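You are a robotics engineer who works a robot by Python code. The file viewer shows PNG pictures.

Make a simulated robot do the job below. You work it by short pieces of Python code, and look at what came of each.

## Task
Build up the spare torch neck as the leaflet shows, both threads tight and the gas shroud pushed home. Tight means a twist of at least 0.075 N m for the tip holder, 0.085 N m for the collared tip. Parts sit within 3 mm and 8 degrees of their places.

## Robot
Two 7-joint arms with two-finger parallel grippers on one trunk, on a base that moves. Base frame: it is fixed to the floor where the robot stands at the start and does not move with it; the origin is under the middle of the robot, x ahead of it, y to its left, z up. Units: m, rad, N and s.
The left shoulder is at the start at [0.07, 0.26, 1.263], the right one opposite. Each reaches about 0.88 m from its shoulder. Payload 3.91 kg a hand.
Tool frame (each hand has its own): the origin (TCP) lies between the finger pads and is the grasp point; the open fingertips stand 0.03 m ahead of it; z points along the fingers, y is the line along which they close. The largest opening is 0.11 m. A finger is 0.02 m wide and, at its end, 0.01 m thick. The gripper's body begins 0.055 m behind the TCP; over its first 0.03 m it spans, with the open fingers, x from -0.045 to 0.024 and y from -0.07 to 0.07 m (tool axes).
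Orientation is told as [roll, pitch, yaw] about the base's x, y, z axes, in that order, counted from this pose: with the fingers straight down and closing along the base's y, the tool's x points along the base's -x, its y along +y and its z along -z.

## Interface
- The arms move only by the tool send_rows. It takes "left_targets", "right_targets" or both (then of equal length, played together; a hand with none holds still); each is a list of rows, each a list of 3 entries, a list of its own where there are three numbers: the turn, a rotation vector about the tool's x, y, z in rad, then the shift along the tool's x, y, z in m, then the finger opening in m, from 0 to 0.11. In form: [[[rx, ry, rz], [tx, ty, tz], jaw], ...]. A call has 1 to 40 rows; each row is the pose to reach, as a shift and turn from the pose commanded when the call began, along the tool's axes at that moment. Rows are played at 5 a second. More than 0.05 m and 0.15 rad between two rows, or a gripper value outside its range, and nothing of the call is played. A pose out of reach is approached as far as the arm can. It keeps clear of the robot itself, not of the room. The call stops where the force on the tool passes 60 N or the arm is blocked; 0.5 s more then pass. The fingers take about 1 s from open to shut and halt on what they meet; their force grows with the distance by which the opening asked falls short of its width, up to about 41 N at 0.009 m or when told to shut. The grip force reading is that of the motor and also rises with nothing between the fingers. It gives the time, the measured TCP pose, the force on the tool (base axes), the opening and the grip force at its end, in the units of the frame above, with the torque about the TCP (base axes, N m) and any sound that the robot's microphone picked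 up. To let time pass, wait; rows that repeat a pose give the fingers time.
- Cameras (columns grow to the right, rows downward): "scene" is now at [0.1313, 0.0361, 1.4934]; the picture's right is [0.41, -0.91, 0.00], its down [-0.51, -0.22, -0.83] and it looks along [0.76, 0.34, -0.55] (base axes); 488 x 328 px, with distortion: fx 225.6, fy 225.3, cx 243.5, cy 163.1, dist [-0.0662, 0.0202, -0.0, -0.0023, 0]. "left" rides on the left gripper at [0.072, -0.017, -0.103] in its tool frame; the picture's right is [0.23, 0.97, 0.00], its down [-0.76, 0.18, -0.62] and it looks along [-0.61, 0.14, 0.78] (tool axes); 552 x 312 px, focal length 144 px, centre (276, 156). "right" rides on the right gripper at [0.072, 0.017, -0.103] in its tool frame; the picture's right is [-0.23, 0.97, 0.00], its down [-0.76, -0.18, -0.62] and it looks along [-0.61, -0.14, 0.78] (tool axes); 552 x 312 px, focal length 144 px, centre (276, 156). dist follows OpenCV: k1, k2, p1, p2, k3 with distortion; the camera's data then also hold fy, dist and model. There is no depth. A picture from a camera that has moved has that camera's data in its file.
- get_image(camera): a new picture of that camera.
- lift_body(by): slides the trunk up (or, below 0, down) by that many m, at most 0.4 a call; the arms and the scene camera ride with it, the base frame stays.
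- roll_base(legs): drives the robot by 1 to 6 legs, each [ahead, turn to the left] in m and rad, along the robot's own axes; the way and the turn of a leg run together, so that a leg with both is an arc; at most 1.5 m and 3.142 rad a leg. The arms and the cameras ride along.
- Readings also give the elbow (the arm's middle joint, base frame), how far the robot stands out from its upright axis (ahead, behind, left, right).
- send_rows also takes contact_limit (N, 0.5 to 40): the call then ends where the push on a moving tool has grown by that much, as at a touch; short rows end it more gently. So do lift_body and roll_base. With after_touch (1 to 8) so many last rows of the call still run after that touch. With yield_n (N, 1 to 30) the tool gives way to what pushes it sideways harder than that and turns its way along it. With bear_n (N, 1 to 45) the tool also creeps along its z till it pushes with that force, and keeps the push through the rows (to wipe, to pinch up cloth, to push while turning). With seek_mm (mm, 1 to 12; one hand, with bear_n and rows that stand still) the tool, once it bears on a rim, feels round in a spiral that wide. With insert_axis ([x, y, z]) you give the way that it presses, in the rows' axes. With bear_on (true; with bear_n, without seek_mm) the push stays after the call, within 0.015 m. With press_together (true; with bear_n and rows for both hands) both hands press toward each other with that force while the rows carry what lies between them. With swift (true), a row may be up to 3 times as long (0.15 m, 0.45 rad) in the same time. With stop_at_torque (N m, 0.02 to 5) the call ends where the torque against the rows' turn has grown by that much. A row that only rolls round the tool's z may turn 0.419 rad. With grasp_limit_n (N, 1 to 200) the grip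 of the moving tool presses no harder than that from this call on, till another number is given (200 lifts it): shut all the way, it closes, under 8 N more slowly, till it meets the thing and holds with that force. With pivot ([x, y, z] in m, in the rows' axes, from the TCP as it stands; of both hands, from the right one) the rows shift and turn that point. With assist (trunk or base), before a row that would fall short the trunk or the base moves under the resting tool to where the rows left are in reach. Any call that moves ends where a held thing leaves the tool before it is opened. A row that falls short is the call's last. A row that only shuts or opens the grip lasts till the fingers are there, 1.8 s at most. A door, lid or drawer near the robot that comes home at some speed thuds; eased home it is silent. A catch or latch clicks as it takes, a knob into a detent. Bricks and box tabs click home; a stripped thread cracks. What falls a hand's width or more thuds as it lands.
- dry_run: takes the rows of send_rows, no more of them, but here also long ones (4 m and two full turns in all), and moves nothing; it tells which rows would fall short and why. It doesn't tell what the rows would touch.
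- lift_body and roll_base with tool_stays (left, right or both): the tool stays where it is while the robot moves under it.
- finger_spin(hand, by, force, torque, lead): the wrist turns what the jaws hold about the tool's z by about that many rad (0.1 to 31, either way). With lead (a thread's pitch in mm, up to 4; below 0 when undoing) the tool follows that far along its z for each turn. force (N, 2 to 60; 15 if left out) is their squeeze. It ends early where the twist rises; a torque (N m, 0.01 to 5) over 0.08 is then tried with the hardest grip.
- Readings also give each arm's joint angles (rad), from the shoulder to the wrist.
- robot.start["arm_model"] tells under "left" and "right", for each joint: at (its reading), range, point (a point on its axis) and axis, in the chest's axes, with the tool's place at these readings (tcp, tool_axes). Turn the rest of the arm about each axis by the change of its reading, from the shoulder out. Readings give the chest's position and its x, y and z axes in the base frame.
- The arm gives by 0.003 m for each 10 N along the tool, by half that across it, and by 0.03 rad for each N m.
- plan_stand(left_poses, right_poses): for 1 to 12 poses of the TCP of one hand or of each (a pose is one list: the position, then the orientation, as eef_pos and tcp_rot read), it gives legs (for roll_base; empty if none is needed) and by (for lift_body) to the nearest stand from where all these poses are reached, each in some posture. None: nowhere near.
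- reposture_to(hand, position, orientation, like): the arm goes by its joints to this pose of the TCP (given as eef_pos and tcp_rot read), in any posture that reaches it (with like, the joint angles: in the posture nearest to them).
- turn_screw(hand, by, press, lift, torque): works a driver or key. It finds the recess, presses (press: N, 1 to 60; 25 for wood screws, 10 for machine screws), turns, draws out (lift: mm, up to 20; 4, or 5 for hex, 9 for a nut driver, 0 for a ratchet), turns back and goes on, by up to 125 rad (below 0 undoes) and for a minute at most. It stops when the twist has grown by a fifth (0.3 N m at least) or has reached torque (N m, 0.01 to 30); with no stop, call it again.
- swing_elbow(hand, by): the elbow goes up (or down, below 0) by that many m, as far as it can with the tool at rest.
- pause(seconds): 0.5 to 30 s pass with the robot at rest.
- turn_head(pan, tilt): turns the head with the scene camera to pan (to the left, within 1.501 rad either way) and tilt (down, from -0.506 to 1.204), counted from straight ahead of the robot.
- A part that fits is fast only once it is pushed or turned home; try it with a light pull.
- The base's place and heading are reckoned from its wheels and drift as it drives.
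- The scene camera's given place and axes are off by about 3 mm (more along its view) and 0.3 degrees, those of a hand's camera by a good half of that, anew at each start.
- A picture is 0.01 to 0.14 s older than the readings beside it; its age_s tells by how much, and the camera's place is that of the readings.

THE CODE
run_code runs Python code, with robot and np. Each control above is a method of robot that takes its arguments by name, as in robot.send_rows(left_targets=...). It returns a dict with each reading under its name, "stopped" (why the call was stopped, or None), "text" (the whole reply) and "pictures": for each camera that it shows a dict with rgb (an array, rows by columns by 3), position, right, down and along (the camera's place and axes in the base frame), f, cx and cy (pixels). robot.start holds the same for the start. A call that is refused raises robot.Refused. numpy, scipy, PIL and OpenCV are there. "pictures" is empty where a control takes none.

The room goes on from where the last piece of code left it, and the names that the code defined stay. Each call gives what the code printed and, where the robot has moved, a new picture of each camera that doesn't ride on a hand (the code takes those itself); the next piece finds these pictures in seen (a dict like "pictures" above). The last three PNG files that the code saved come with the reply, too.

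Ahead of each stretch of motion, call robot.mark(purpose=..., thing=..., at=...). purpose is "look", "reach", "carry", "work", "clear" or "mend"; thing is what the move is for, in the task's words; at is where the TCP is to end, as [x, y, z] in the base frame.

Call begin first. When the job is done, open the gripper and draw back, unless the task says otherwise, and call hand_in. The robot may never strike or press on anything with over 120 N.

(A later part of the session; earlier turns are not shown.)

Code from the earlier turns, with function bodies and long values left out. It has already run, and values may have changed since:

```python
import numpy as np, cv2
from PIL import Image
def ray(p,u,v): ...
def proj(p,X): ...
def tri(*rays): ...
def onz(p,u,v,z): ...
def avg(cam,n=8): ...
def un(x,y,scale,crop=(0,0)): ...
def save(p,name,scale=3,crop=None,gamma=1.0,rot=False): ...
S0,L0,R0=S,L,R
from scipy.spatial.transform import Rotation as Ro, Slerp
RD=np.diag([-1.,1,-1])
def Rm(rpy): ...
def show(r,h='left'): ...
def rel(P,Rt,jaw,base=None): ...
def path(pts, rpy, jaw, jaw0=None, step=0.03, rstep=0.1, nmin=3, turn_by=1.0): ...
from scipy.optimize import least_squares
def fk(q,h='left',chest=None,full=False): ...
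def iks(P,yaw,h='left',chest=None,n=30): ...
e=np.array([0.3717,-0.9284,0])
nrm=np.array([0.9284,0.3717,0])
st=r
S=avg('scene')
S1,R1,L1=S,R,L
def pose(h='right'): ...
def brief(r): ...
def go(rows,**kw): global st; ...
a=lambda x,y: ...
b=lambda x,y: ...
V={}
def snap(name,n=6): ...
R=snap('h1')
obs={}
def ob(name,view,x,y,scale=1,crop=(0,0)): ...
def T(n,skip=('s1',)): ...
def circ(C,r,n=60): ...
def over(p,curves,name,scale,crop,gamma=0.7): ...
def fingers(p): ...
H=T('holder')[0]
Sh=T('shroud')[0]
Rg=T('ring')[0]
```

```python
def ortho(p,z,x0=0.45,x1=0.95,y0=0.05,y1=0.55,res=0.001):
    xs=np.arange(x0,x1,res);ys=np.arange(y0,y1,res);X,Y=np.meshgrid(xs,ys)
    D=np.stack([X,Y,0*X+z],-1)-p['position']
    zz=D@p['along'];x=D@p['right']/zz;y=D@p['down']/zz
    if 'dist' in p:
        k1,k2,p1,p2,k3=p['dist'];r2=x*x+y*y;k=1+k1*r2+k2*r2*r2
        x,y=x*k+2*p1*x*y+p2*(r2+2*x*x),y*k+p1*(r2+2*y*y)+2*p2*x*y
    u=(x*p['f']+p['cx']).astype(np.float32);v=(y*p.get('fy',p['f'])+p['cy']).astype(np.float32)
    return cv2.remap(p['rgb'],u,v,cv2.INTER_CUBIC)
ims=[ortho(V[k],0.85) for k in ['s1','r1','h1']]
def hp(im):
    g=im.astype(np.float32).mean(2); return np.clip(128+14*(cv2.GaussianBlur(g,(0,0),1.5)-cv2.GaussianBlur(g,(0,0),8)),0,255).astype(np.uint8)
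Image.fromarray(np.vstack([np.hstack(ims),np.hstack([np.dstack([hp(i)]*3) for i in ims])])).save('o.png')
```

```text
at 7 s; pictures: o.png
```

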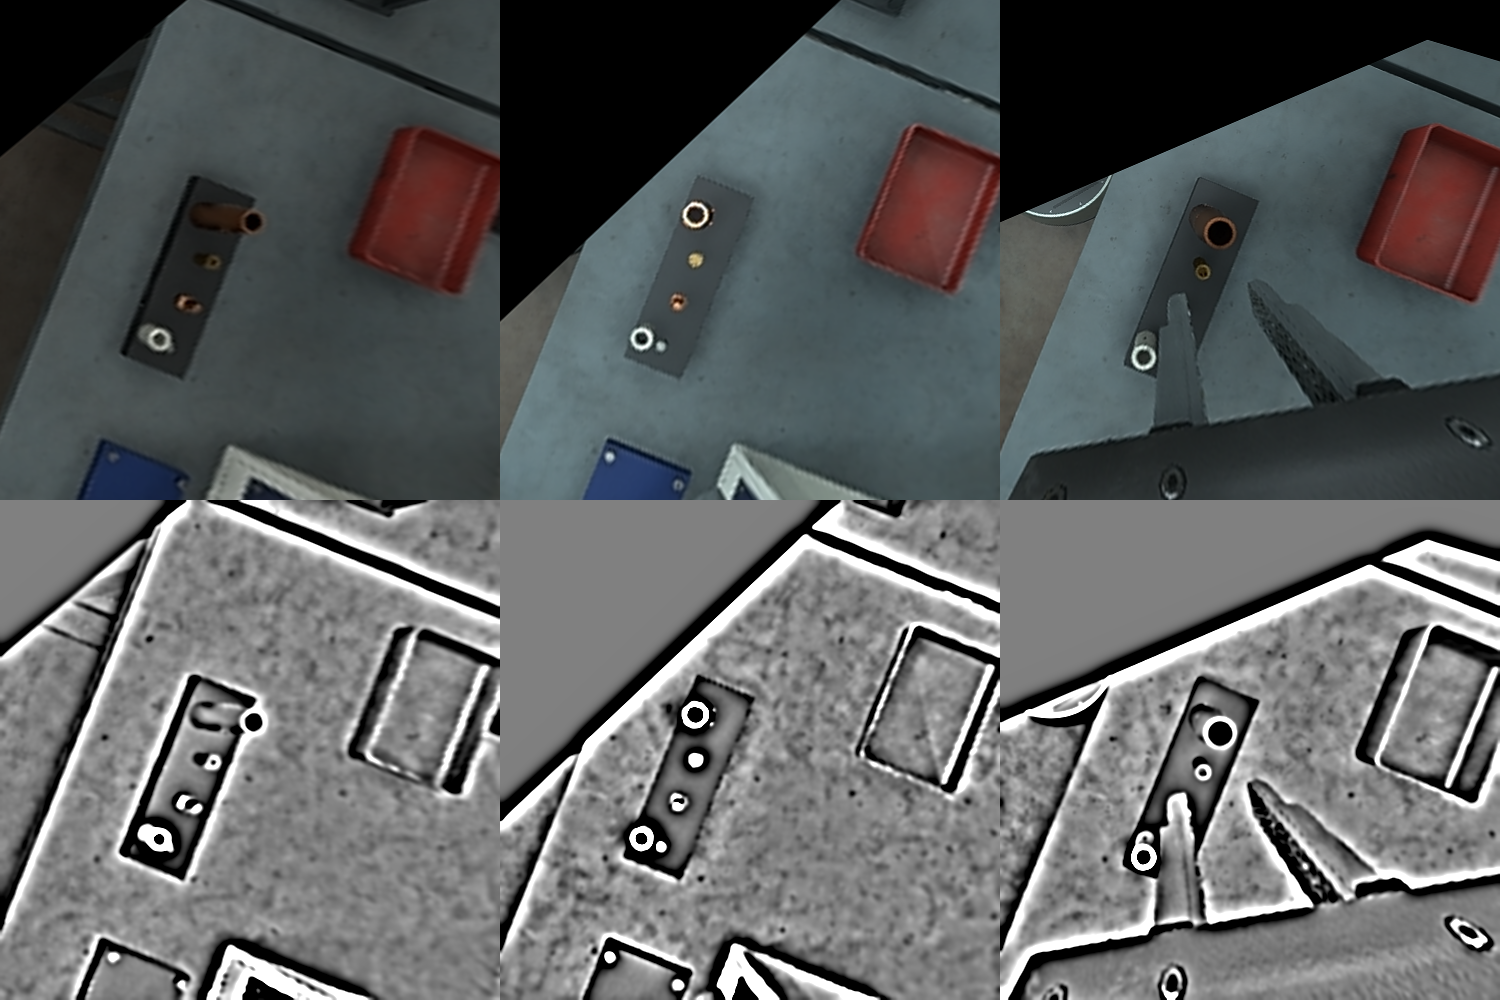

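```python
X0,X1,Y0,Y1=0.30,1.0,0.05,0.85
gx,gy=np.meshgrid(np.arange(X0,X1,.001),np.arange(Y0,Y1,.001))
tabmask=((gx*nrm[0]+gy*nrm[1])>0.605)&(((gx-0.6252)*e[0]+(gy-0.0431)*e[1])<-0.012)&(((gx-0.3024)*e[0]+(gy-0.8493)*e[1])>0.02)
def prep(k):
    p=V[k]
    if 'hp' in p: return
    im=cv2.GaussianBlur(p['rgb'].astype(np.float32),(0,0),0.7)
    m=((im[...,2]>im[...,0]*1.08)&(im[...,1]>im[...,0]*1.07)&(im[...,2]<im[...,1]*1.15)&(im[...,1]>45)).astype(np.uint8)*255
    if 'dist' not in p:
        s=p['st'];P=np.array(s['right_eef_pos']);Rr=Rm(s['right_tcp_rot']);o=s['right_opening']/2
        for g in(1,-1):
            box=np.array([[x,g*(o+y),z] for x in(-.012,.012) for y,z in((-.002,.032),(.012,.032),(.02,.005),(.022,-.06),(-.002,-.06))])
            cv2.fillConvexPoly(m,cv2.convexHull(proj(p,P+box@Rr.T).round().astype(np.int32)),0)
        cv2.fillPoly(m,[(np.array([(215,780),(345,580),(410,478),(1000,388),(1085,490),(1300,780)])/2.5).astype(np.int32)],0)
    q=dict(p);q['rgb']=m; M=(ortho(q,0.85,X0,X1,Y0,Y1)>250)&tabmask
    M&=((np.stack([gx,gy,0*gx+.85],-1)-p['position'])@p['along'])>0.03
    M=cv2.erode(M.astype(np.uint8),np.ones((9,9),np.uint8)).astype(np.float32)
    q['rgb']=p['rgb'].astype(np.float32).mean(2); g=np.log(np.maximum(ortho(q,0.85,X0,X1,Y0,Y1),1))
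    B=lambda a,s:cv2.GaussianBlur(a*M,(0,0),s)/(cv2.GaussianBlur(M,(0,0),s)+1e-6)
    p['hp']=(B(g,1.3)-B(g,5))*M; p['M']=M
def match(k1,k2,h=16,sr=9):
    prep(k1);prep(k2);A,Bv=V[k1],V[k2];out=[]
    for i in range(h+sr,gx.shape[0]-h-sr-1,22):
        for j in range(h+sr,gx.shape[1]-h-sr-1,22):
            if A['M'][i-h:i+h+1,j-h:j+h+1].mean()<0.93 or Bv['M'][i-h:i+h+1,j-h:j+h+1].mean()<0.93: continue
            c=cv2.matchTemplate(Bv['hp'][i-h-sr:i+h+sr+1,j-h-sr:j+h+sr+1],A['hp'][i-h:i+h+1,j-h:j+h+1],cv2.TM_CCOEFF_NORMED)
            y,x=np.unravel_index(c.argmax(),c.shape)
            if c.max()<0.68 or min(x,y)==0 or max(x,y)==2*sr: continue
            sp=lambda a,b,cc:0.5*(a-cc)/(a-2*b+cc)
            dx=x-sr+sp(*c[y,x-1:x+2]);dy=y-sr+sp(*c[y-1:y+2,x])
            P=np.array([gx[i,j],gy[i,j],.85]); out.append(np.r_[proj(A,P)[0],proj(Bv,P+[dx/1e3,dy/1e3,0])[0],dx,dy])
    return np.array(out)
V['r1']['st']=dict(right_eef_pos=[0.7234,0.3192,1.2344],right_tcp_rot=[0,-0.001,1.044],right_opening=0.11)
MT={}
def addm(*pairs):
    for k in pairs:
        m=match(*k)
        if len(m)>3:
            MT[k]=(np.array([ray(V[k[0]],*q[:2])[1] for q in m]),np.array([ray(V[k[1]],*q[2:4])[1] for q in m])); print(k,len(m),m[:,4:].mean(0),m[:,4:].std(0))
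        else: print(k,'none')
addm(('h1','r1'),('h1','s1'),('r1','s1'))
def corr(k,x,keys):
    p=V[k];C=np.array([p['right'],p['down'],p['along']]).T
    cal=x[7:13] if 'dist' in p else x[1:7]
    d=x[13+6*keys.index(k):][:6] if k in keys else np.zeros(6)
    return p['position']+C@cal[:3]+d[:3],Ro.from_rotvec(C@cal[3:]+d[3:]).as_matrix()
def BA(verbose=True):
    global BX,BK
    keys=sorted({k for kk in MT for k in kk}|{v for n in obs for v in obs[n]})
    rays={n:{v:ray(V[v],*q)[1] for v,q in obs[n].items()} for n in obs if len(obs[n])>1}
    def f(x):
        cs={k:corr(k,x,keys) for k in keys};res=[x[1:4]/.0012,x[4:7]/.002,x[7:10]/.003,x[10:13]/.005,(x[13:].reshape(-1,6)/np.array([.0004]*3+[.001]*3)).ravel()]
        for (k1,k2),(d1,d2) in MT.items():
            Ps=[];sg=0
            for k,d in((k1,d1),(k2,d2)):
                o,Q=cs[k];d=d@Q.T;t=((.85+x[0]-o[2])/d[:,2]);Ps.append(o+d*t[:,None]);sg=sg+(0.25*t/V[k]['f'])**2
            res.append(((Ps[0]-Ps[1])[:,:2]/np.sqrt(sg)[:,None]).ravel())
        for n in rays:
            rs=[(cs[v][0],cs[v][1]@d) for v,d in rays[n].items()];X=tri(*rs)[0]
            for (o,d),v in zip(rs,rays[n]): res.append(np.cross((X-o)/np.linalg.norm(X-o),d)*V[v]['f']/(0.6 if n[0]=='k' else 0.3))
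        return np.concatenate(res)
    s=least_squares(f,np.zeros(13+6*len(keys)),x_scale=1e-3,loss='soft_l1',f_scale=2);BX,BK=s.x,keys
    sd=np.sqrt(np.diag(np.linalg.inv(s.jac.T@s.jac)))
    print('rms',np.sqrt(np.mean(s.fun**2)),'table',.85+s.x[0],sd[0]);print('hand',s.x[1:7],sd[1:7]);print('scene',s.x[7:13])
    if verbose:
        for i,k in enumerate(keys): print(k,s.x[13+6*i:19+6*i])
        for n in rays: print(n,*[np.round(z,4) for z in TC(n)])
def CV(k):
    p=dict(V[k]);o,Q=corr(k,BX,BK);p['position']=o
    for a_ in('right','down','along'):p[a_]=Q@p[a_]
    return p
def TC(n):
    rs=[ray(CV(v),*q) for v,q in obs[n].items()];X=tri(*rs)[0]
    A=np.zeros((3,3));b=np.zeros(3)
    for (o,d),v in zip(rs,obs[n]):
        M=(np.eye(3)-np.outer(d,d))*(V[v]['f']/np.linalg.norm(X-o))**2;A+=M;b+=M@o
    X=np.linalg.solve(A,b);return X,[float(np.linalg.norm(np.cross(X-o,d))) for o,d in rs]
BA()
```

```text
('h1', 'r1') 56 [ 0.2239 -1.4167] [1.2558 1.2355]
('h1', 's1') 43 [-7.8357 -1.3853] [0.3663 1.0269]
('r1', 's1') 114 [-7.923   1.6436] [0.397  1.7825]
rms 0.6582132595158798 table 0.8486723546347459 0.001565133345230803
hand [ 0.0008 -0.0006 -0.001  -0.0004  0.0002  0.0007] [0.0011 0.0011 0.0012 0.0014 0.0015 0.0016]
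scene [ 0.0009  0.0002  0.0039  0.0024  0.0034 -0.0046]
h1 [ 0.0001 -0.0003 -0.0001 -0.0007  0.0005 -0.0006]
r1 [-0.0001  0.0003  0.0001  0.0007 -0.0007  0.0005]
s1 [ 0.      0.     -0.     -0.0001 -0.0002  0.    ]
holder [0.6458 0.3074 0.8856] [0.0004 0.0006 0.0002]
ring [0.5957 0.38   0.8846] [0.0002 0.0001 0.0001]
tip [0.6285 0.3485 0.8907] [0.0008 0.0008]
shroud [0.6483 0.2647 0.9351] [0.0003 0.0004 0.0001]
k1 [0.6297 0.4251 0.8639] [0.0001 0.0001]
k2 [0.7008 0.2487 0.864 ] [0.0008 0.001  0.0004]
k3 [0.6453 0.227  0.8654] [0.0004 0.001  0.0003]
k4 [0.5743 0.4038 0.8616] [0.0017 0.0002 0.0006]
neck [0.5815 0.5407 1.0001] [0.0002 0.0002]
at 7 s; pictures: none, as the robot has not moved
```

```python
robot.mark(purpose='reach',thing='tip holder',at=[0.6458,0.3074,0.899])
r=go(path([(0.6458,0.3074,0.92)],[0,0,1.4],0.036,step=0.015))
R=snap('h2'); H=TC('holder')[0]; print(proj(CV('h2'),H))
over(CV('h2'),fingers(R)+[circ(H,.006),circ([*H[:2],.863],.006)],'o.png',12,(225,70,345,170))
save(R,'r.png',2.5)
```

```text
time_s: 8.7
right_eef_pos: [0.6477, 0.3095, 0.9194]
right_tcp_rot: [0.005, -0.001, 1.406]
right_force: [0.3, -0.3, 0.0]
right_moment: [-0.03, -0.02, 0.01]
right_opening: 0.0355
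right_finger_force: 0.0
right_joint angles: [1.747, 0.75, -2.178, 2.19, -1.089, -0.166, 2.567]
right_elbow: [0.8019, 0.1718, 1.2966]
right joints allow a turn about the tool's z of: [0.349, -5.585]
robot x, y, heading: [0.1878, 0.1064, 1.043]
chest position: [0.1871, 0.1057, 1.2621]
[[276.7277 129.6282]]
at 9 s; pictures: scene, o.png, r.png
```

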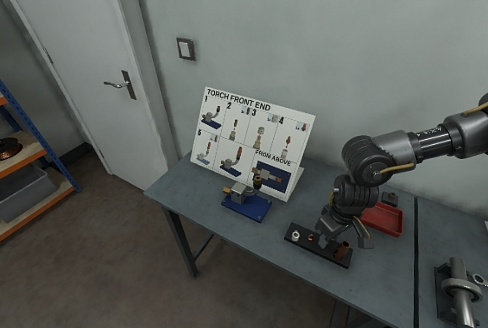

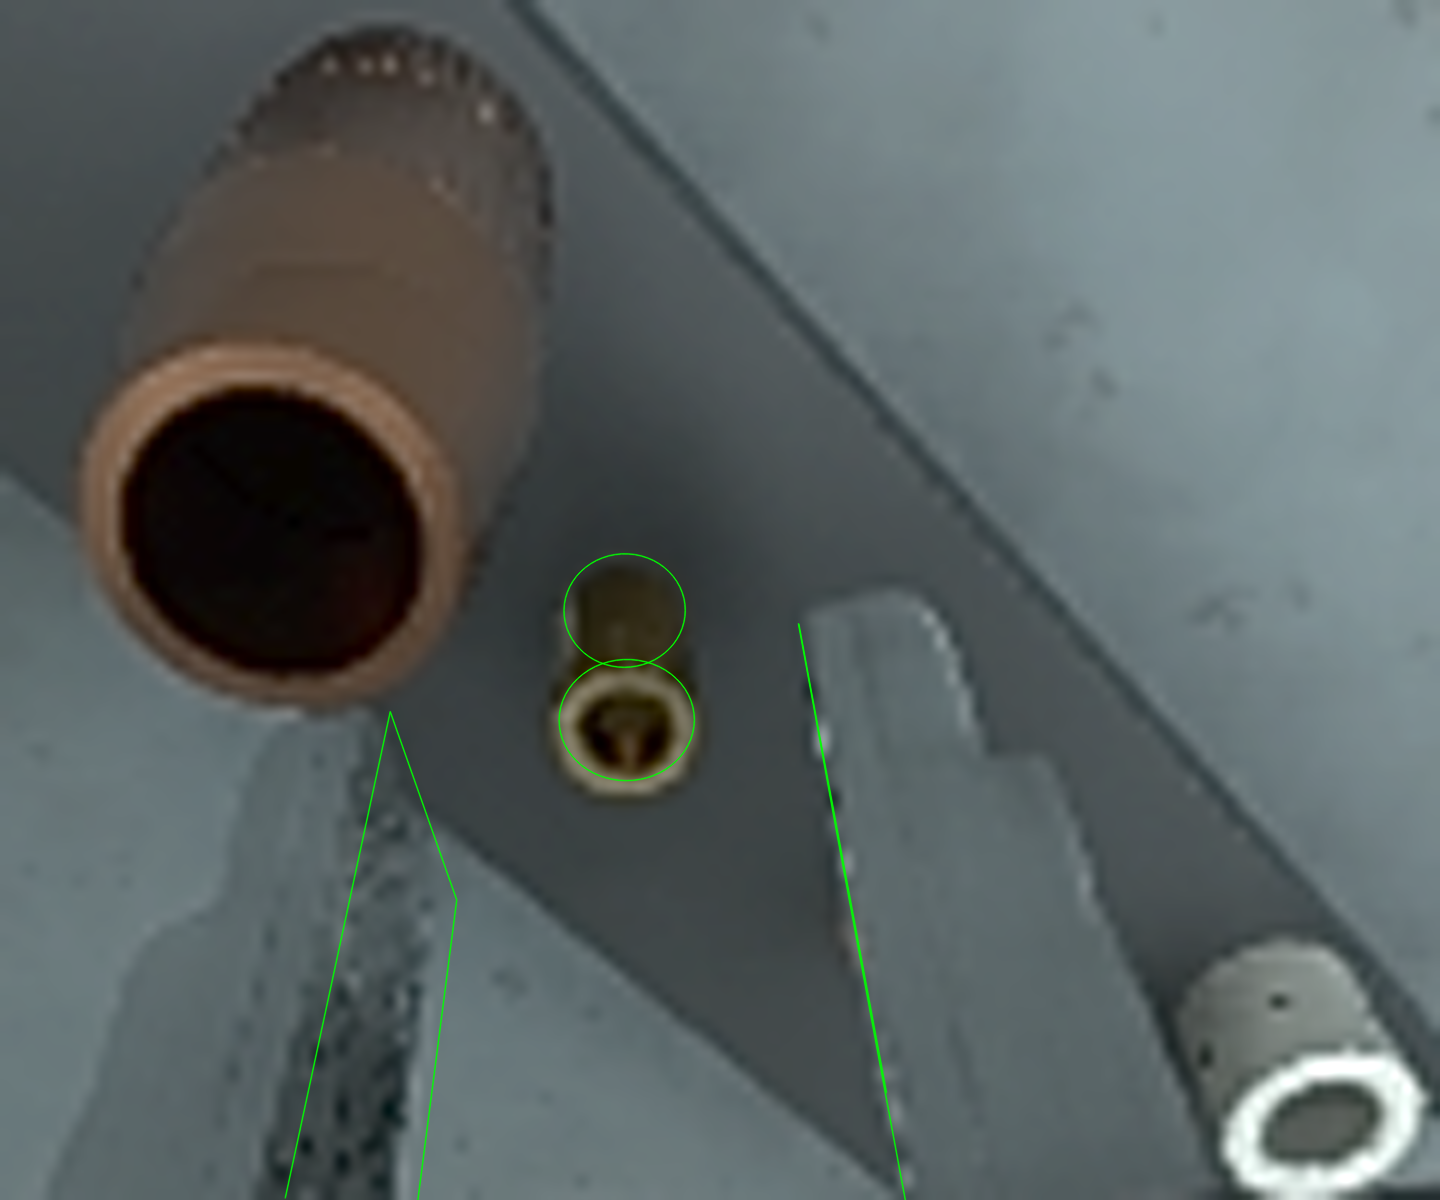

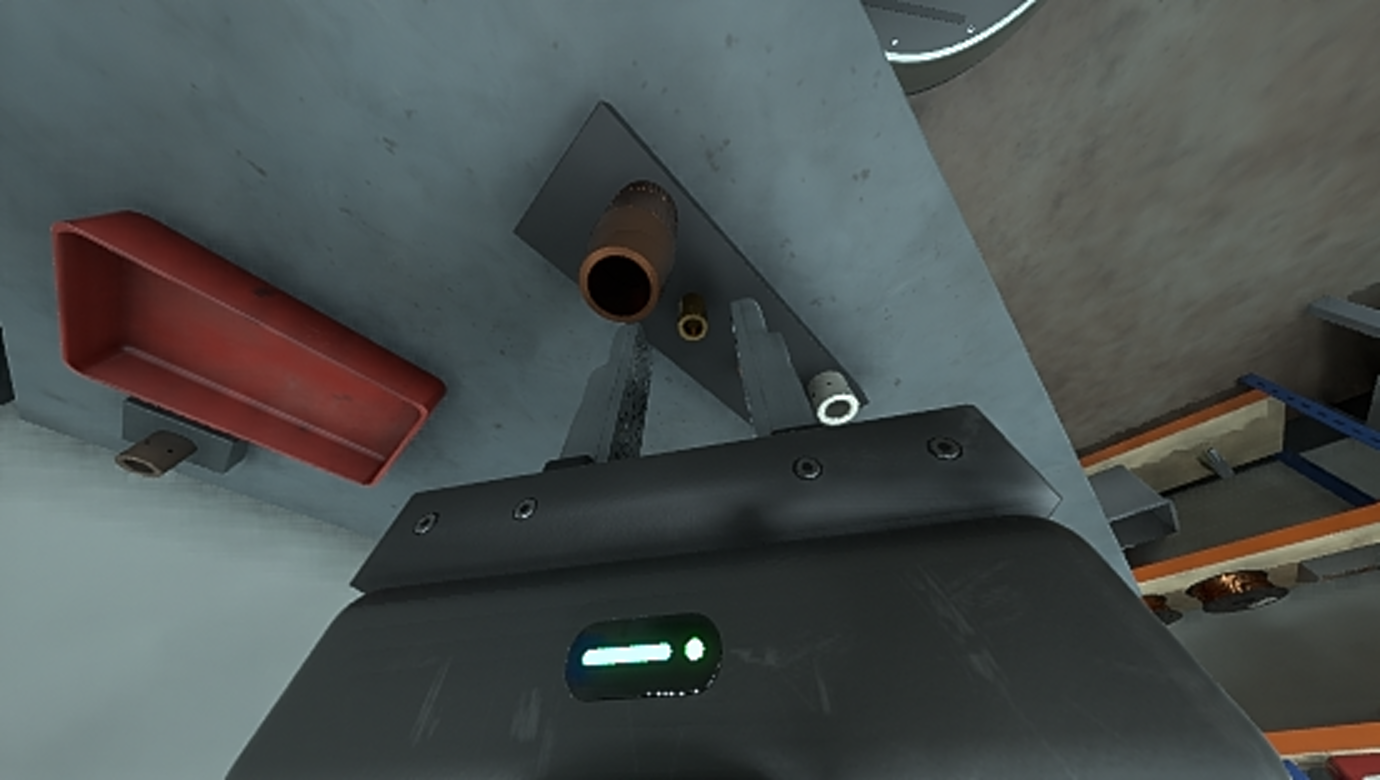

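```python
from scipy.ndimage import map_coordinates
from scipy.optimize import minimize
def fitc(view,uv,z,radii,signs,w=(1/3,1/3,1/3),arc=None,name=None):
    # concentric level circles; sign +1: brighter inside
    p=CV(view); g=np.sqrt(np.maximum(p['rgb'].astype(float)@np.array(w),0)+20)
    C=onz(p,*uv,z); t=np.linspace(0,2*np.pi,72,endpoint=False) if arc is None else np.array(arc); U=np.stack([np.cos(t),np.sin(t),0*t],1)
    dl=0.55*np.linalg.norm(C-p['position'])/p['f']
    from scipy.ndimage import spline_filter
    g=spline_filter(g)
    def smp(X): q=proj(p,X); return map_coordinates(g,[q[:,1],q[:,0]],order=3,prefilter=False)
    def f(x):
        c=C+np.r_[x[:2],0]/1e3
        return -sum(s*np.mean(np.tanh((smp(c+(r/1e3-dl)*U)-smp(c+(r/1e3+dl)*U))/2)) for r,s in zip(x[2:],signs))
    x0=np.r_[0,0,radii];s=minimize(f,x0,method='Nelder-Mead',options=dict(initial_simplex=np.vstack([x0,x0+0.4*np.eye(len(x0))]),xatol=1e-3,fatol=1e-6))
    c=C+np.r_[s.x[:2],0]/1e3; q=proj(p,c)[0]; print(name,view,'uv',q,'from',np.round(uv,2),'C',c,'r',s.x[2:],round(-s.fun,2))
    if name: obs.setdefault(name,{})[view]=tuple(q)
    return c,s.x[2:]/1e3
c=(225,70)
fitc('h2',un(626,732,12,c),.8856,[6,4],[1,-1],w=(1,0,0),name='holder')
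fitc('h1',obs['holder']['h1'],.8856,[6,4],[1,-1],w=(1,0,0),name='holder')
fitc('h2',un(1322,1122,12,c),.8846,[10,6.5],[1,-1],name='ring')
fitc('h1',obs['ring']['h1'],.8846,[10,6.5],[1,-1],name='ring')
fitc('r1',obs['ring']['r1'],.8846,[10,6.5],[1,-1],name='ring')
fitc('h2',un(272,535,12,c),.935,[10,8],[1,-1],w=(1,0,-.5),name='shroud')
fitc('h1',obs['shroud']['h1'],.935,[10,8],[1,-1],w=(1,0,-.5),name='shroud')
fitc('r1',obs['shroud']['r1'],.935,[10,8],[1,-1],w=(1,0,-.5),name='shroud')
ob('k2','h2',514,232,2.5);ob('k3','h2',603,100,2.5);ob('k4','h2',869,403,2.5)
addm(('h2','h1'),('h2','r1'),('h2','s1'));BA()
```

```text
holder h2 uv [276.6812 130.6218] from [276.71 130.54] C [0.6463 0.3085 0.8856] r [6.2129 4.2866] 1.84
holder h1 uv [276.6391 113.1605] from [276.56 113.22] C [0.6457 0.3075 0.8856] r [6.2846 4.0989] 1.74
ring h2 uv [334.682  163.4322] from [334.71 163.04] C [0.5959 0.3816 0.8846] r [10.3666  6.2067] 1.97
ring h1 uv [324.1928 142.1758] from [324.11 142.  ] C [0.5957 0.3804 0.8846] r [10.4262  6.3661] 1.98
ring r1 uv [327.7506  56.6959] from [327.75  56.55] C [0.5959 0.3804 0.8846] r [10.3923  5.8876] 2.0
shroud h2 uv [247.1871 114.7238] from [247.21 114.12] C [0.6493 0.2657 0.935 ] r [10.2685  7.8856] 1.35
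shroud h1 uv [255.7359  94.2768] from [255.89  93.78] C [0.6487 0.265  0.935 ] r [9.9934 7.6135] 1.71
shroud r1 uv [284.1809  31.6629] from [284.35  31.45] C [0.6488 0.2652 0.935 ] r [10.5994  6.9942] 1.99
('h2', 'h1') 52 [-0.4488 -0.0564] [0.8707 0.6281]
('h2', 'r1') 37 [ 0.2226 -1.1674] [0.7977 1.291 ]
('h2', 's1') 27 [-8.1049 -1.4267] [0.2948 0.6103]
rms 0.8215856358778064 table 0.8496776888302762 0.0014737267033428747
hand [ 0.0009 -0.0007 -0.0012 -0.0003 -0.0001  0.0006] [0.0011 0.0011 0.0013 0.0012 0.0014 0.0016]
scene [ 0.0013  0.      0.0047  0.0021  0.0038 -0.0046]
h1 [ 0.0002 -0.0002  0.0003 -0.0003  0.0006 -0.0009]
h2 [-0.0001 -0.0001 -0.0004 -0.0004 -0.0002  0.0004]
r1 [-0.0001  0.0003  0.0001  0.0007 -0.0006  0.0003]
s1 [ 0.      0.     -0.     -0.0001 -0.0002  0.    ]
holder [0.6456 0.307  0.887 ] [0.0006 0.0007 0.0001 0.0001]
ring [0.5958 0.3798 0.8856] [0.0001 0.0001 0.0001 0.0001]
tip [0.6284 0.3481 0.8917] [0.0008 0.0008]
shroud [0.6485 0.2648 0.936 ] [0.0001 0.0001 0.     0.    ]
k1 [0.6296 0.4246 0.8649] [0.0001 0.0001]
k2 [0.7003 0.2486 0.8663] [0.0003 0.0011 0.0006 0.0002]
k3 [0.6449 0.2267 0.8668] [0.0006 0.0013 0.0004 0.0003]
k4 [0.5746 0.403  0.8641] [0.0023 0.0002 0.0004 0.0007]
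neck [0.5815 0.5399 1.0008] [0.0002 0.0002]
at 9 s; pictures: none, as the robot has not moved
```

```python
for nm,p,s in [('r0',R0,robot.start),('r1',V['r1'],V['r1']['st']),('h1',V['h1'],V['h1']['st']),('h2',V['h2'],V['h2']['st'])]:
    Rr=Rm(s['right_tcp_rot']); print(nm,Rr.T@(p['position']-np.array(s['right_eef_pos'])),(Rr.T@np.array([p['right'],p['down'],p['along']]).T).T.ravel())
for i in range(2):
    g=robot.get_image(camera='right'); print(g.keys(), g['pictures']['right']['position'],g['pictures']['right']['along'])
print(V['h2']['position'],V['h2']['along'])
```

```text
r0 [ 0.0729  0.0168 -0.1024] [-0.2277  0.9737  0.0016 -0.7616 -0.177  -0.6234 -0.6068 -0.1432  0.782 ]
r1 [ 0.072   0.0157 -0.105 ] [-0.2276  0.9737  0.0013 -0.7627 -0.1774 -0.6219 -0.6054 -0.1426  0.7831]
h1 [ 0.0717  0.0167 -0.1025] [-0.2275  0.9738  0.0004 -0.7625 -0.178  -0.6221 -0.6057 -0.1418  0.783 ]
h2 [ 0.0735  0.0165 -0.103 ] [-0.2285  0.9736  0.0005 -0.7609 -0.1782 -0.6238 -0.6073 -0.1429  0.7816]
dict_keys(['stopped', 'text', 'taken', 'pictures']) [0.6199 0.2395 1.0224] [ 0.2369  0.577  -0.7817]
dict_keys(['stopped', 'text', 'taken', 'pictures']) [0.6199 0.2395 1.0224] [ 0.2369  0.577  -0.7817]
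[0.6199 0.2395 1.0224] [ 0.2369  0.577  -0.7817]
at 9 s; pictures: none, as the robot has not moved
```

```python
Cm=np.array([[-0.2277,0.9737,0],[-0.7624,-0.1783,-0.6220],[-0.6057,-0.1416,0.783]]).T
Cm=Ro.from_matrix(Cm).as_matrix(); tm=np.array([0.072,0.0168,-0.103])
def tcp_of(p):
    Rr=Ro.from_matrix(np.array([p['right'],p['down'],p['along']]).T@Cm.T).as_matrix(); return p['position']-Rr@tm,Rr
def pose(h='right'): return tcp_of(robot.get_image(camera='right')['pictures']['right'])
def rpy(Rr): return Ro.from_matrix(Rr@RD).as_euler('xyz')
def fingers(p):
    P,Rr=tcp_of(p);o=p['st']['right_opening']/2
    return [P+np.array([[.01,g*o,-.03],[.01,g*o,.03],[-.01,g*o,.03],[-.01,g*o,-.03]])@Rr.T for g in(1,-1)]
def snap(name,n=6):
    p=avg('right',n); p['st']={k:v for k,v in st.items() if k not in('pictures','text')}; V[name]=p; P,Rr=tcp_of(p); print('TCP',name,P,rpy(Rr)); return p
robot.mark(purpose='reach',thing='tip holder',at=[0.6456,0.307,0.901])
r=go(path([(0.6456,0.307,0.901)],[0,0,1.4],0.022,jaw0=0.036,step=0.006))
R=snap('h3'); H=TC('holder')[0]
over(CV('h3'),fingers(R)+[circ(H,.006),circ([*H[:2],.865],.006)],'o.png',14,(235,100,325,185))
fitc('h3',proj(CV('h3'),H)[0],H[2],[6,4],[1,-1],w=(1,0,-.5),name='holder')
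```

```text
time_s: 10.1
right_eef_pos: [0.6461, 0.3075, 0.901]
right_tcp_rot: [-0.004, 0.004, 1.398]
right_force: [0.9, -0.2, 0.0]
right_moment: [-0.02, -0.02, 0.01]
right_opening: 0.0213
right_finger_force: 0.0
right_joint angles: [1.695, 0.735, -2.185, 2.168, -1.077, -0.208, 2.569]
right_elbow: [0.8021, 0.1774, 1.2804]
right joints allow a turn about the tool's z of: [0.349, -5.585]
robot x, y, heading: [0.1878, 0.1064, 1.043]
chest position: [0.1871, 0.1056, 1.262]
TCP h3 [0.6452 0.3061 0.9003] [-0.0041  0.0037  1.3983]
holder h3 uv [275.2963 142.9777] from [275.14 142.64] C [0.6456 0.3075 0.887 ] r [6.1329 4.1866] 1.51
at 10 s; pictures: scene, o.png
```

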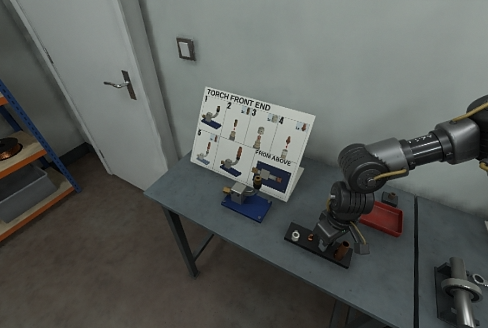

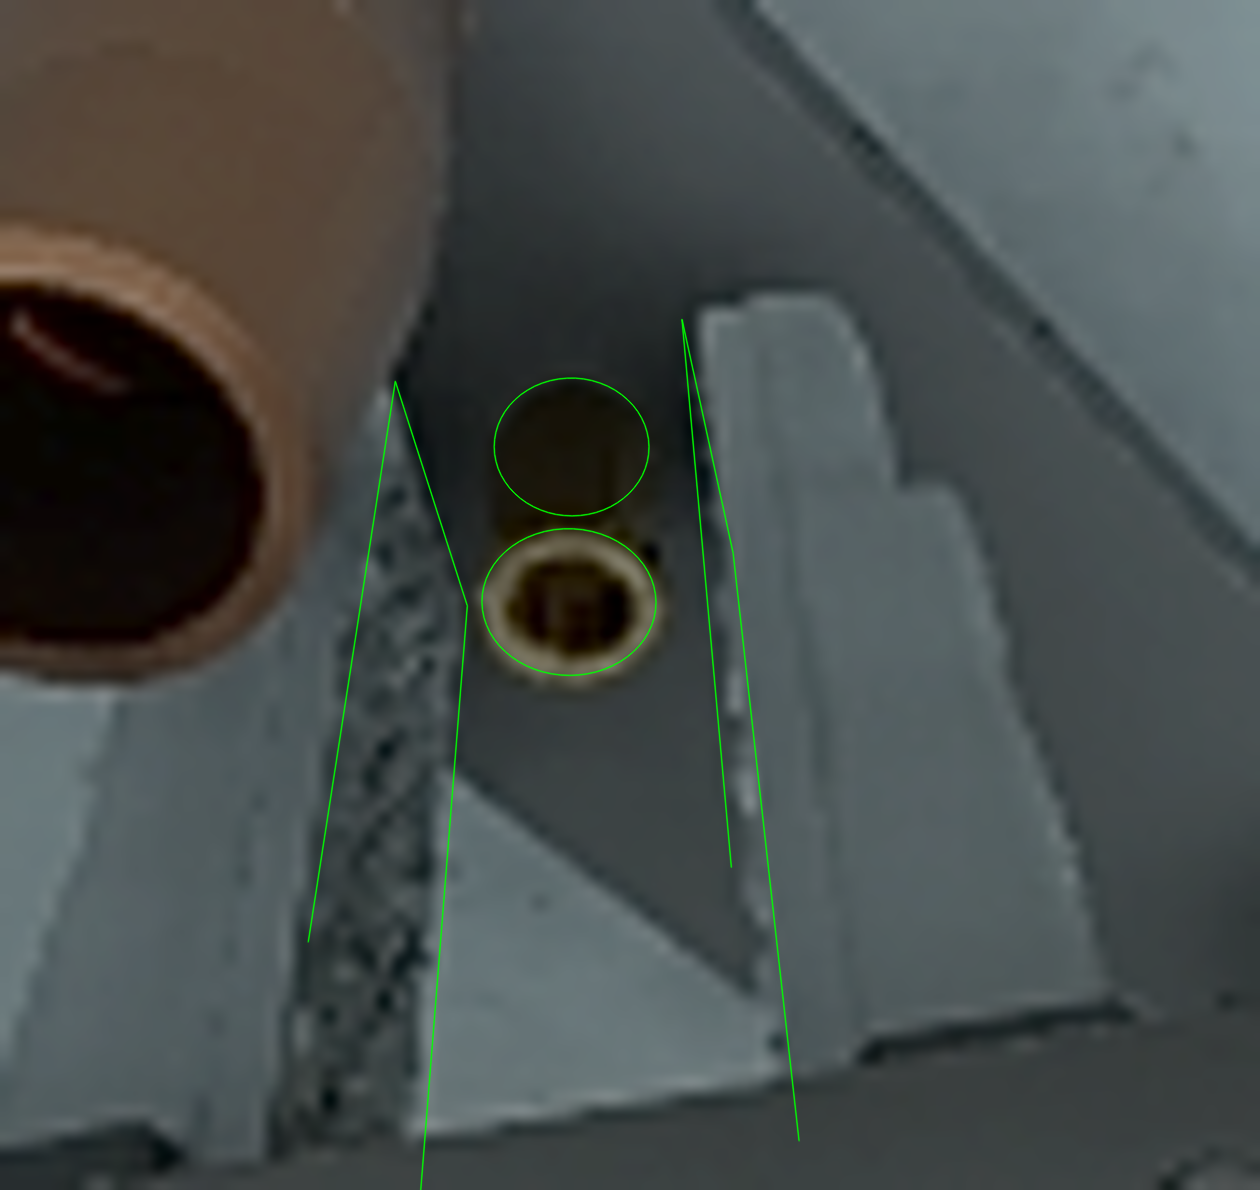

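```python
b=pose(); Rt=Rm([0,0,1.4])
r=go([rel((0.6455,0.3072,0.9005),Rt,0.018,b),rel((0.6455,0.3072,0.9005),Rt,0.0,b)])
R=snap('h4')
def intool(view,X):
    P,Rr=tcp_of(V[view]); return Rr.T@(np.array(X)-P)
c,_=fitc('h4',proj(CV('h4'),H)[0],H[2],[6,4],[1,-1],w=(1,0,-.5)); print(intool('h4',c))
over(CV('h4'),fingers(R)+[circ(H,.006),circ([*H[:2],.865],.006)],'o.png',14,(235,100,325,185))
```

```text
time_s: 10.9
right_eef_pos: [0.6447, 0.3085, 0.9014]
right_tcp_rot: [0.0, 0.001, 1.399]
right_force: [0.7, 0.1, -0.2]
right_moment: [0.0, 0.03, 0.03]
right_opening: 0.0108
right_finger_force: 40.6
right_joint angles: [1.696, 0.737, -2.182, 2.168, -1.075, -0.204, 2.567]
right_elbow: [0.7979, 0.1756, 1.2813]
right joints allow a turn about the tool's z of: [0.349, -5.585]
robot x, y, heading: [0.1878, 0.1064, 1.043]
chest position: [0.1871, 0.1057, 1.262]
TCP h4 [0.6453 0.3068 0.9008] [-0.001   0.001   1.3989]
None h4 uv [275.6912 142.6668] from [274.88 141.68] C [0.6453 0.3084 0.887 ] r [5.9262 4.1007] 0.86
[-0.0015  0.0002  0.0138]
at 11 s; pictures: scene, o.png
```

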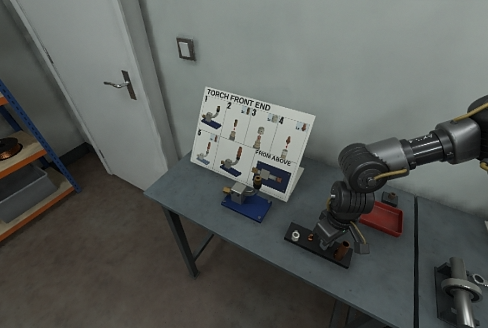

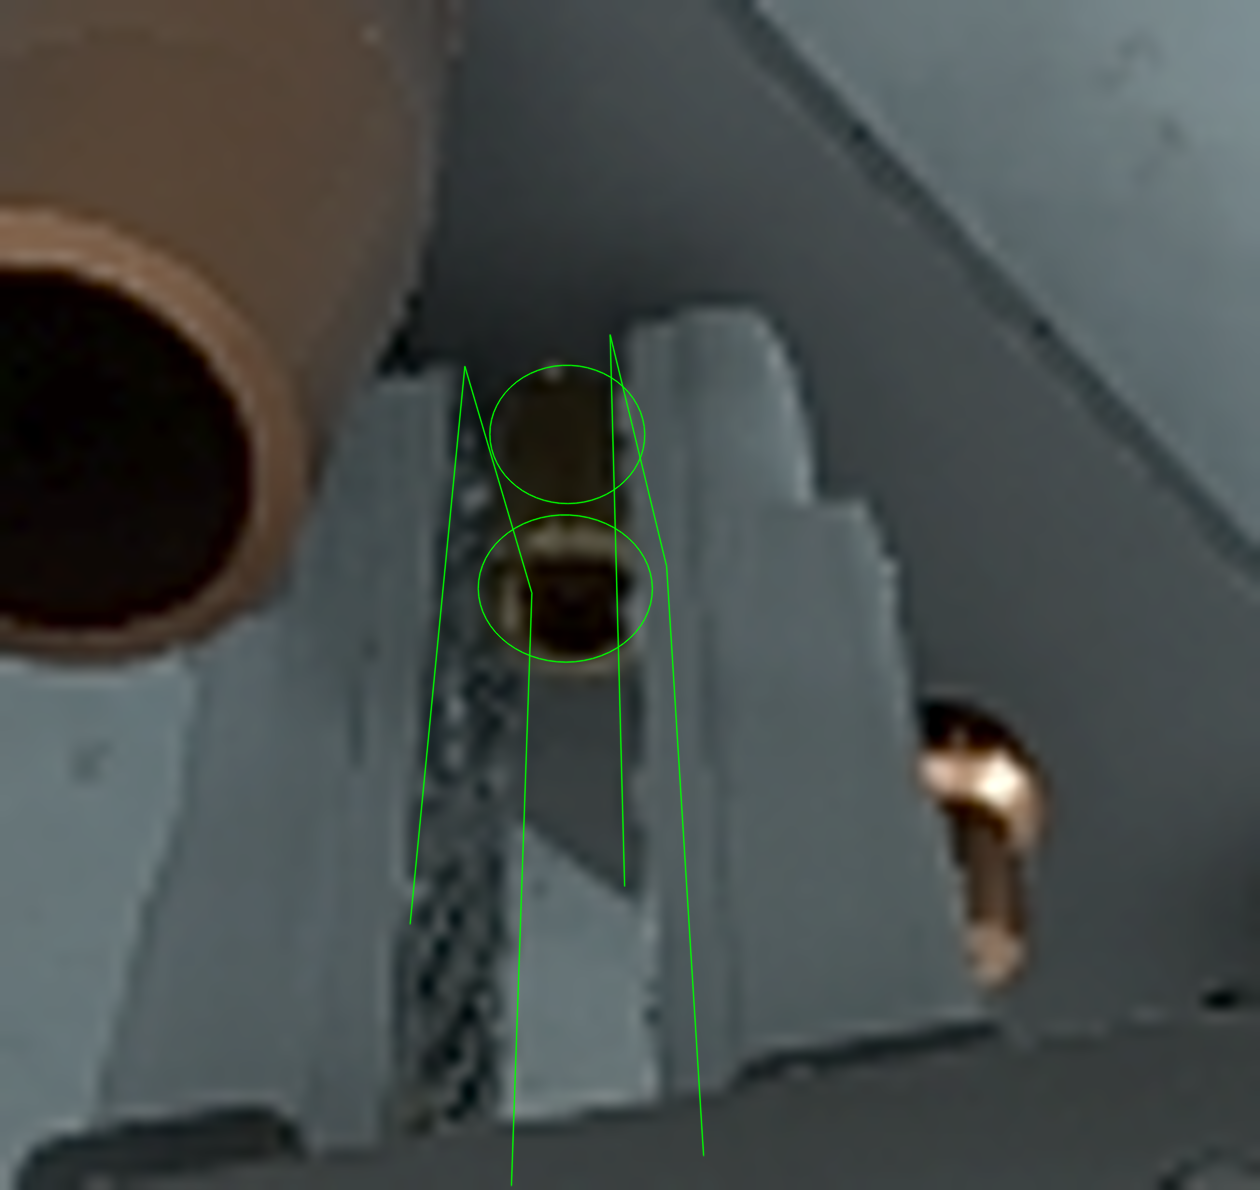

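```python
from scipy.special import comb
def path(pts,rpy_,jaw,jaw0=None,step=0.03,nmin=3,turn=(0,1),jawspan=(0,1),lin=0.2):
    p,R=pose(); C=np.array([p]+[np.array(q,float) for q in pts])
    t=np.linspace(0,1,400);m=len(C)-1
    B=sum(comb(m,i)*((1-t)**(m-i)*t**i)[:,None]*C[i] for i in range(m+1))
    s=np.r_[0,np.cumsum(np.linalg.norm(np.diff(B,axis=0),axis=1))]
    rv=Ro.from_matrix(R.T@Rm(rpy_)).as_rotvec()
    for n in range(int(max(nmin,np.ceil(s[-1]/step))),41):
        rows=[]
        for i in range(1,n+1):
            u=i/n; e_=lin*u+(1-lin)*(3*u*u-2*u**3)
            P=np.array([np.interp(e_*s[-1],s,B[:,k]) for k in range(3)])
            j=jaw if jaw0 is None else jaw0+(jaw-jaw0)*np.clip((u-jawspan[0])/(jawspan[1]-jawspan[0]),0,1)
            w=np.clip((u-turn[0])/(turn[1]-turn[0]),0,1)
            rows.append([(rv*w).tolist(),(R.T@(P-p)).tolist(),float(np.clip(j,0,0.11))])
        A=np.array([[0]*6]+[r[0]+r[1] for r in rows]);D=np.diff(A,axis=0)
        if np.linalg.norm(D[:,:3],axis=1).max()<0.145 and np.linalg.norm(D[:,3:],axis=1).max()<0.048: return rows
p,_=pose()
rows=path([(*p[:2],1.0),(*p[:2],1.085),(0.603,0.46,1.09)],[0,0,2.8],0.0,turn=(0.32,1))
print(len(rows),np.array([r[0]+r[1] for r in rows])[:8]); print(robot.dry_run(right_targets=rows)['text'])
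robot.mark(purpose='carry',thing='tip holder',at=[0.5815,0.54,1.045])
r=go(rows)
R=snap('n1'); save(R,'r.png',2.5)
N=TC('neck')[0]; q=proj(CV('n1'),N)[0]; print(q)
def win(q,w=45,h=40): return (int(q[0])-w,max(0,int(q[1])-h),int(q[0])+w,int(q[1])+h)
over(CV('n1'),[circ(N,.009),circ(N,.004)],'o.png',12,(205,90,320,180))
```

```text
15 [[-0.     -0.     -0.      0.     -0.     -0.0068]
 [-0.     -0.     -0.     -0.     -0.     -0.0191]
 [-0.     -0.     -0.     -0.0002  0.0001 -0.0358]
 [-0.     -0.     -0.     -0.001   0.0005 -0.0563]
 [-0.     -0.     -0.0275 -0.0032  0.0015 -0.0796]
 [-0.     -0.0002 -0.1648 -0.0081  0.0038 -0.1045]
 [-0.     -0.0003 -0.3022 -0.0174  0.0081 -0.1291]
 [-0.     -0.0005 -0.4396 -0.0322  0.0151 -0.1505]]
every row is in reach
time_s: 14.4
right_eef_pos: [0.6012, 0.4612, 1.0909]
right_tcp_rot: [-0.005, -0.002, 2.801]
right_force: [0.0, 0.5, 0.7]
right_moment: [0.01, -0.02, 0.02]
right_opening: 0.0107
right_finger_force: 40.7
right_joint angles: [2.066, 0.393, -2.04, 1.845, -1.189, 0.363, 1.229]
right_elbow: [0.7102, 0.2555, 1.4227]
right joints allow a turn about the tool's z of: [1.745, -4.363]
robot x, y, heading: [0.1878, 0.1064, 1.043]
chest position: [0.1886, 0.1062, 1.2643]
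TCP n1 [0.601  0.4607 1.091 ] [-0.004  -0.0012  2.8022]
[241.3483 146.4449]
at 14 s; pictures: scene, r.png, o.png
```

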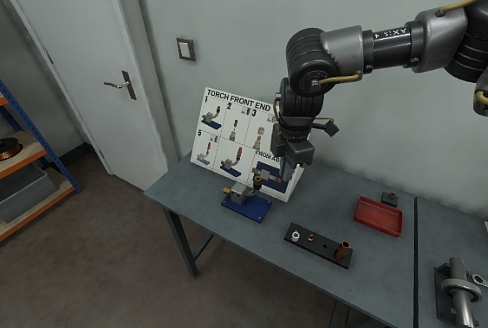

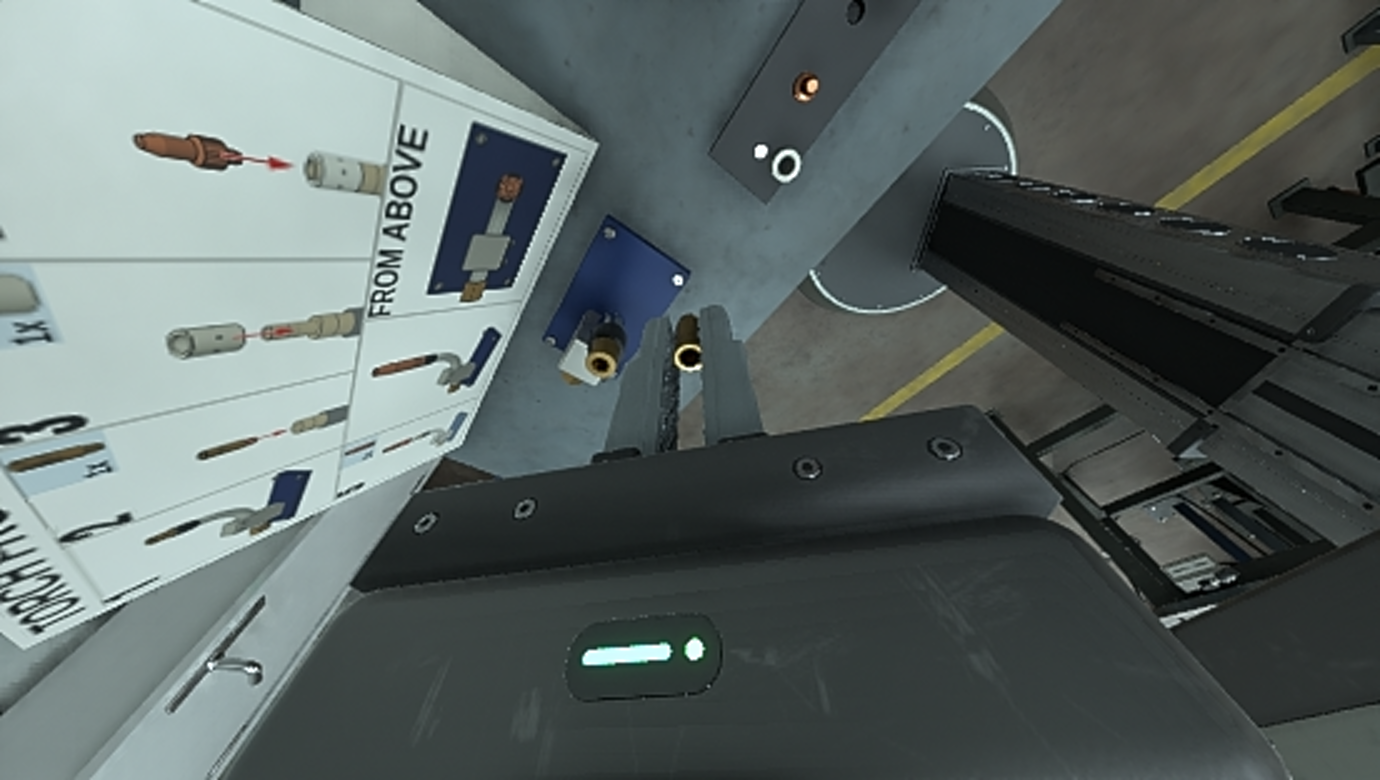

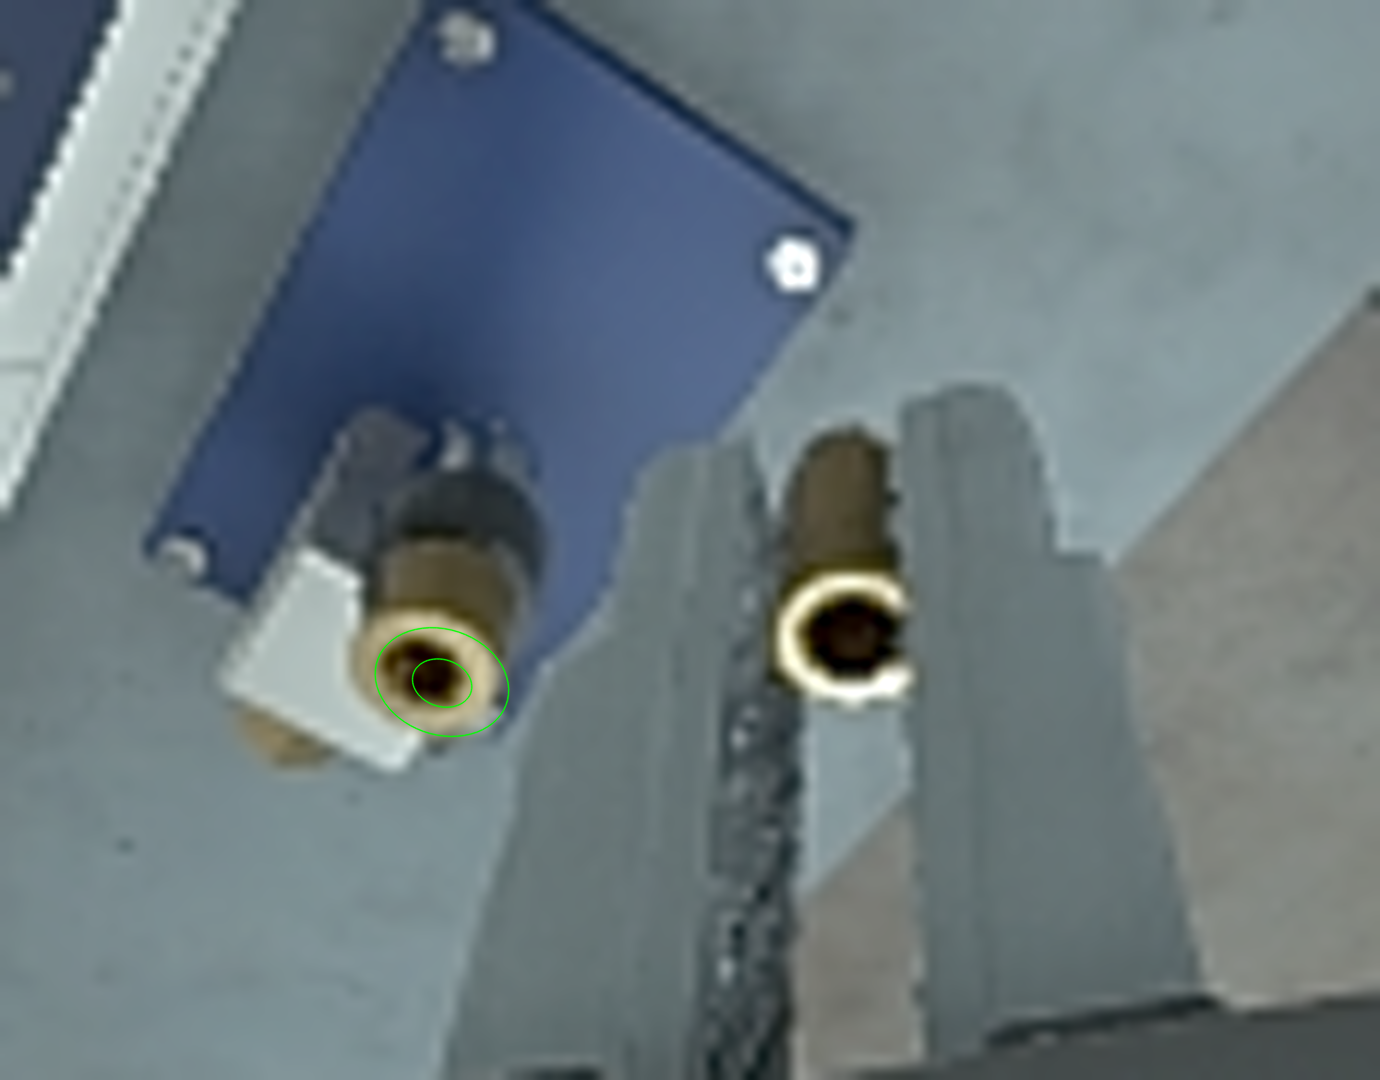

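```python
c=(205,90)
fitc('n1',un(431,673,12,c),1.001,[9.5,5.3],[1,-1],w=(1,0,-.3),name='neck')
fitc('n1',un(786,165,2.5),.8856,[10,6.3],[1,-1],name='ring')
ob('tip','n1',811,86,2.5); ob('k1','n1',709,152,2.5); ob('k4','n1',766,204,2.5)
ob('sc1','n1',795,265,12,c);ob('sc2','n1',467,40,12,c);ob('sc1','r1',974,722,10,(260,10));ob('sc2','r1',815,943,10,(260,10))
ob('tip','h4',996,958,14,(235,100))
addm(('n1','r1'),('n1','s1'),('n1','h1'),('h3','h2'),('h3','h1'),('h4','h2'));BA()
p=CV('n1')
O=np.array([0.6751+.004,0.5002,.85]);up=np.array([0.8232,0.5595,1.1106])-np.array([0.6751,0.5002,.85]);up/=np.linalg.norm(up)
a_,b_=np.meshgrid(np.arange(-0.34,0.02,0.00025),np.arange(0.29,0.0,-0.00025))
X=O+a_[...,None]*e+b_[...,None]*up; D=X-p['position'];z=D@p['along']
im=cv2.remap(p['rgb'],(D@p['right']/z*p['f']+p['cx']).astype(np.float32),(D@p['down']/z*p['f']+p['cy']).astype(np.float32),cv2.INTER_CUBIC)
Image.fromarray(im).save('leaf.png')
Sx=avg('scene');save(Sx,'s.png',12,(240,140,320,210),0.7)
```

```text
neck n1 uv [240.1469 145.3706] from [240.46 145.62] C [0.5842 0.54   1.001 ] r [8.9818 5.4523] 1.54
ring n1 uv [314.049   65.9308] from [314.1  65.7] C [0.5971 0.3804 0.8856] r [10.2053  6.0946] 2.0
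('n1', 'r1') 53 [ 0.3666 -2.9261] [1.4371 1.5808]
('n1', 's1') 30 [-7.2476 -1.4535] [0.4588 1.2515]
('n1', 'h1') 20 [ 0.5895 -1.9701] [1.5123 0.733 ]
('h3', 'h2') 42 [0.301  0.2392] [0.3303 0.3068]
('h3', 'h1') 40 [-0.0481  0.3585] [0.3843 0.2664]
('h4', 'h2') 40 [-0.0059  0.0985] [0.2292 0.3782]
rms 0.8405922128295891 table 0.8497497652674153 0.0012494886755744462
hand [ 0.0008  0.     -0.0004 -0.0002  0.0002  0.0014] [0.0004 0.0008 0.001  0.001  0.0013 0.0015]
scene [ 0.0017 -0.0007  0.0051  0.0023  0.0031 -0.0039]
h1 [ 0.0002 -0.0002  0.0004 -0.0002  0.0003 -0.0005]
h2 [-0.0001 -0.0002 -0.0002 -0.0003 -0.0003  0.0009]
h3 [ 0.0002  0.0002 -0.0003 -0.0001 -0.0001 -0.0006]
h4 [-0.0001 -0.0001  0.0001  0.      0.0003 -0.0008]
n1 [-0.0001 -0.      0.     -0.0002 -0.0001  0.0004]
r1 [-0.0002  0.0003  0.0001  0.0009 -0.0005  0.0004]
s1 [ 0.0001  0.     -0.     -0.     -0.0002  0.    ]
holder [0.646  0.3079 0.8875] [0.0008 0.0006 0.0001 0.     0.0001]
ring [0.5962 0.3808 0.8856] [0.0002 0.0002 0.0001 0.0001 0.0001]
tip [0.6282 0.3499 0.8904] [0.0014 0.0014 0.001  0.0004]
shroud [0.649  0.2658 0.9362] [0.0002 0.0002 0.0001 0.    ]
k1 [0.6309 0.4249 0.8648] [0.0009 0.0012 0.0009]
k2 [0.7006 0.2496 0.8665] [0.0003 0.0011 0.0006 0.0003]
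k3 [0.6453 0.2277 0.8668] [0.0005 0.0012 0.0003 0.0003]
k4 [0.5752 0.4034 0.8649] [0.0025 0.0004 0.0004 0.0006 0.0005]
neck [0.5826 0.5412 0.9999] [0.0009 0.0001 0.0003]
sc1 [0.5617 0.5    0.8664] [0.0001 0.0003]
sc2 [0.6283 0.5253 0.8704] [0.     0.0001]
at 14 s; pictures: leaf.png, s.png
```

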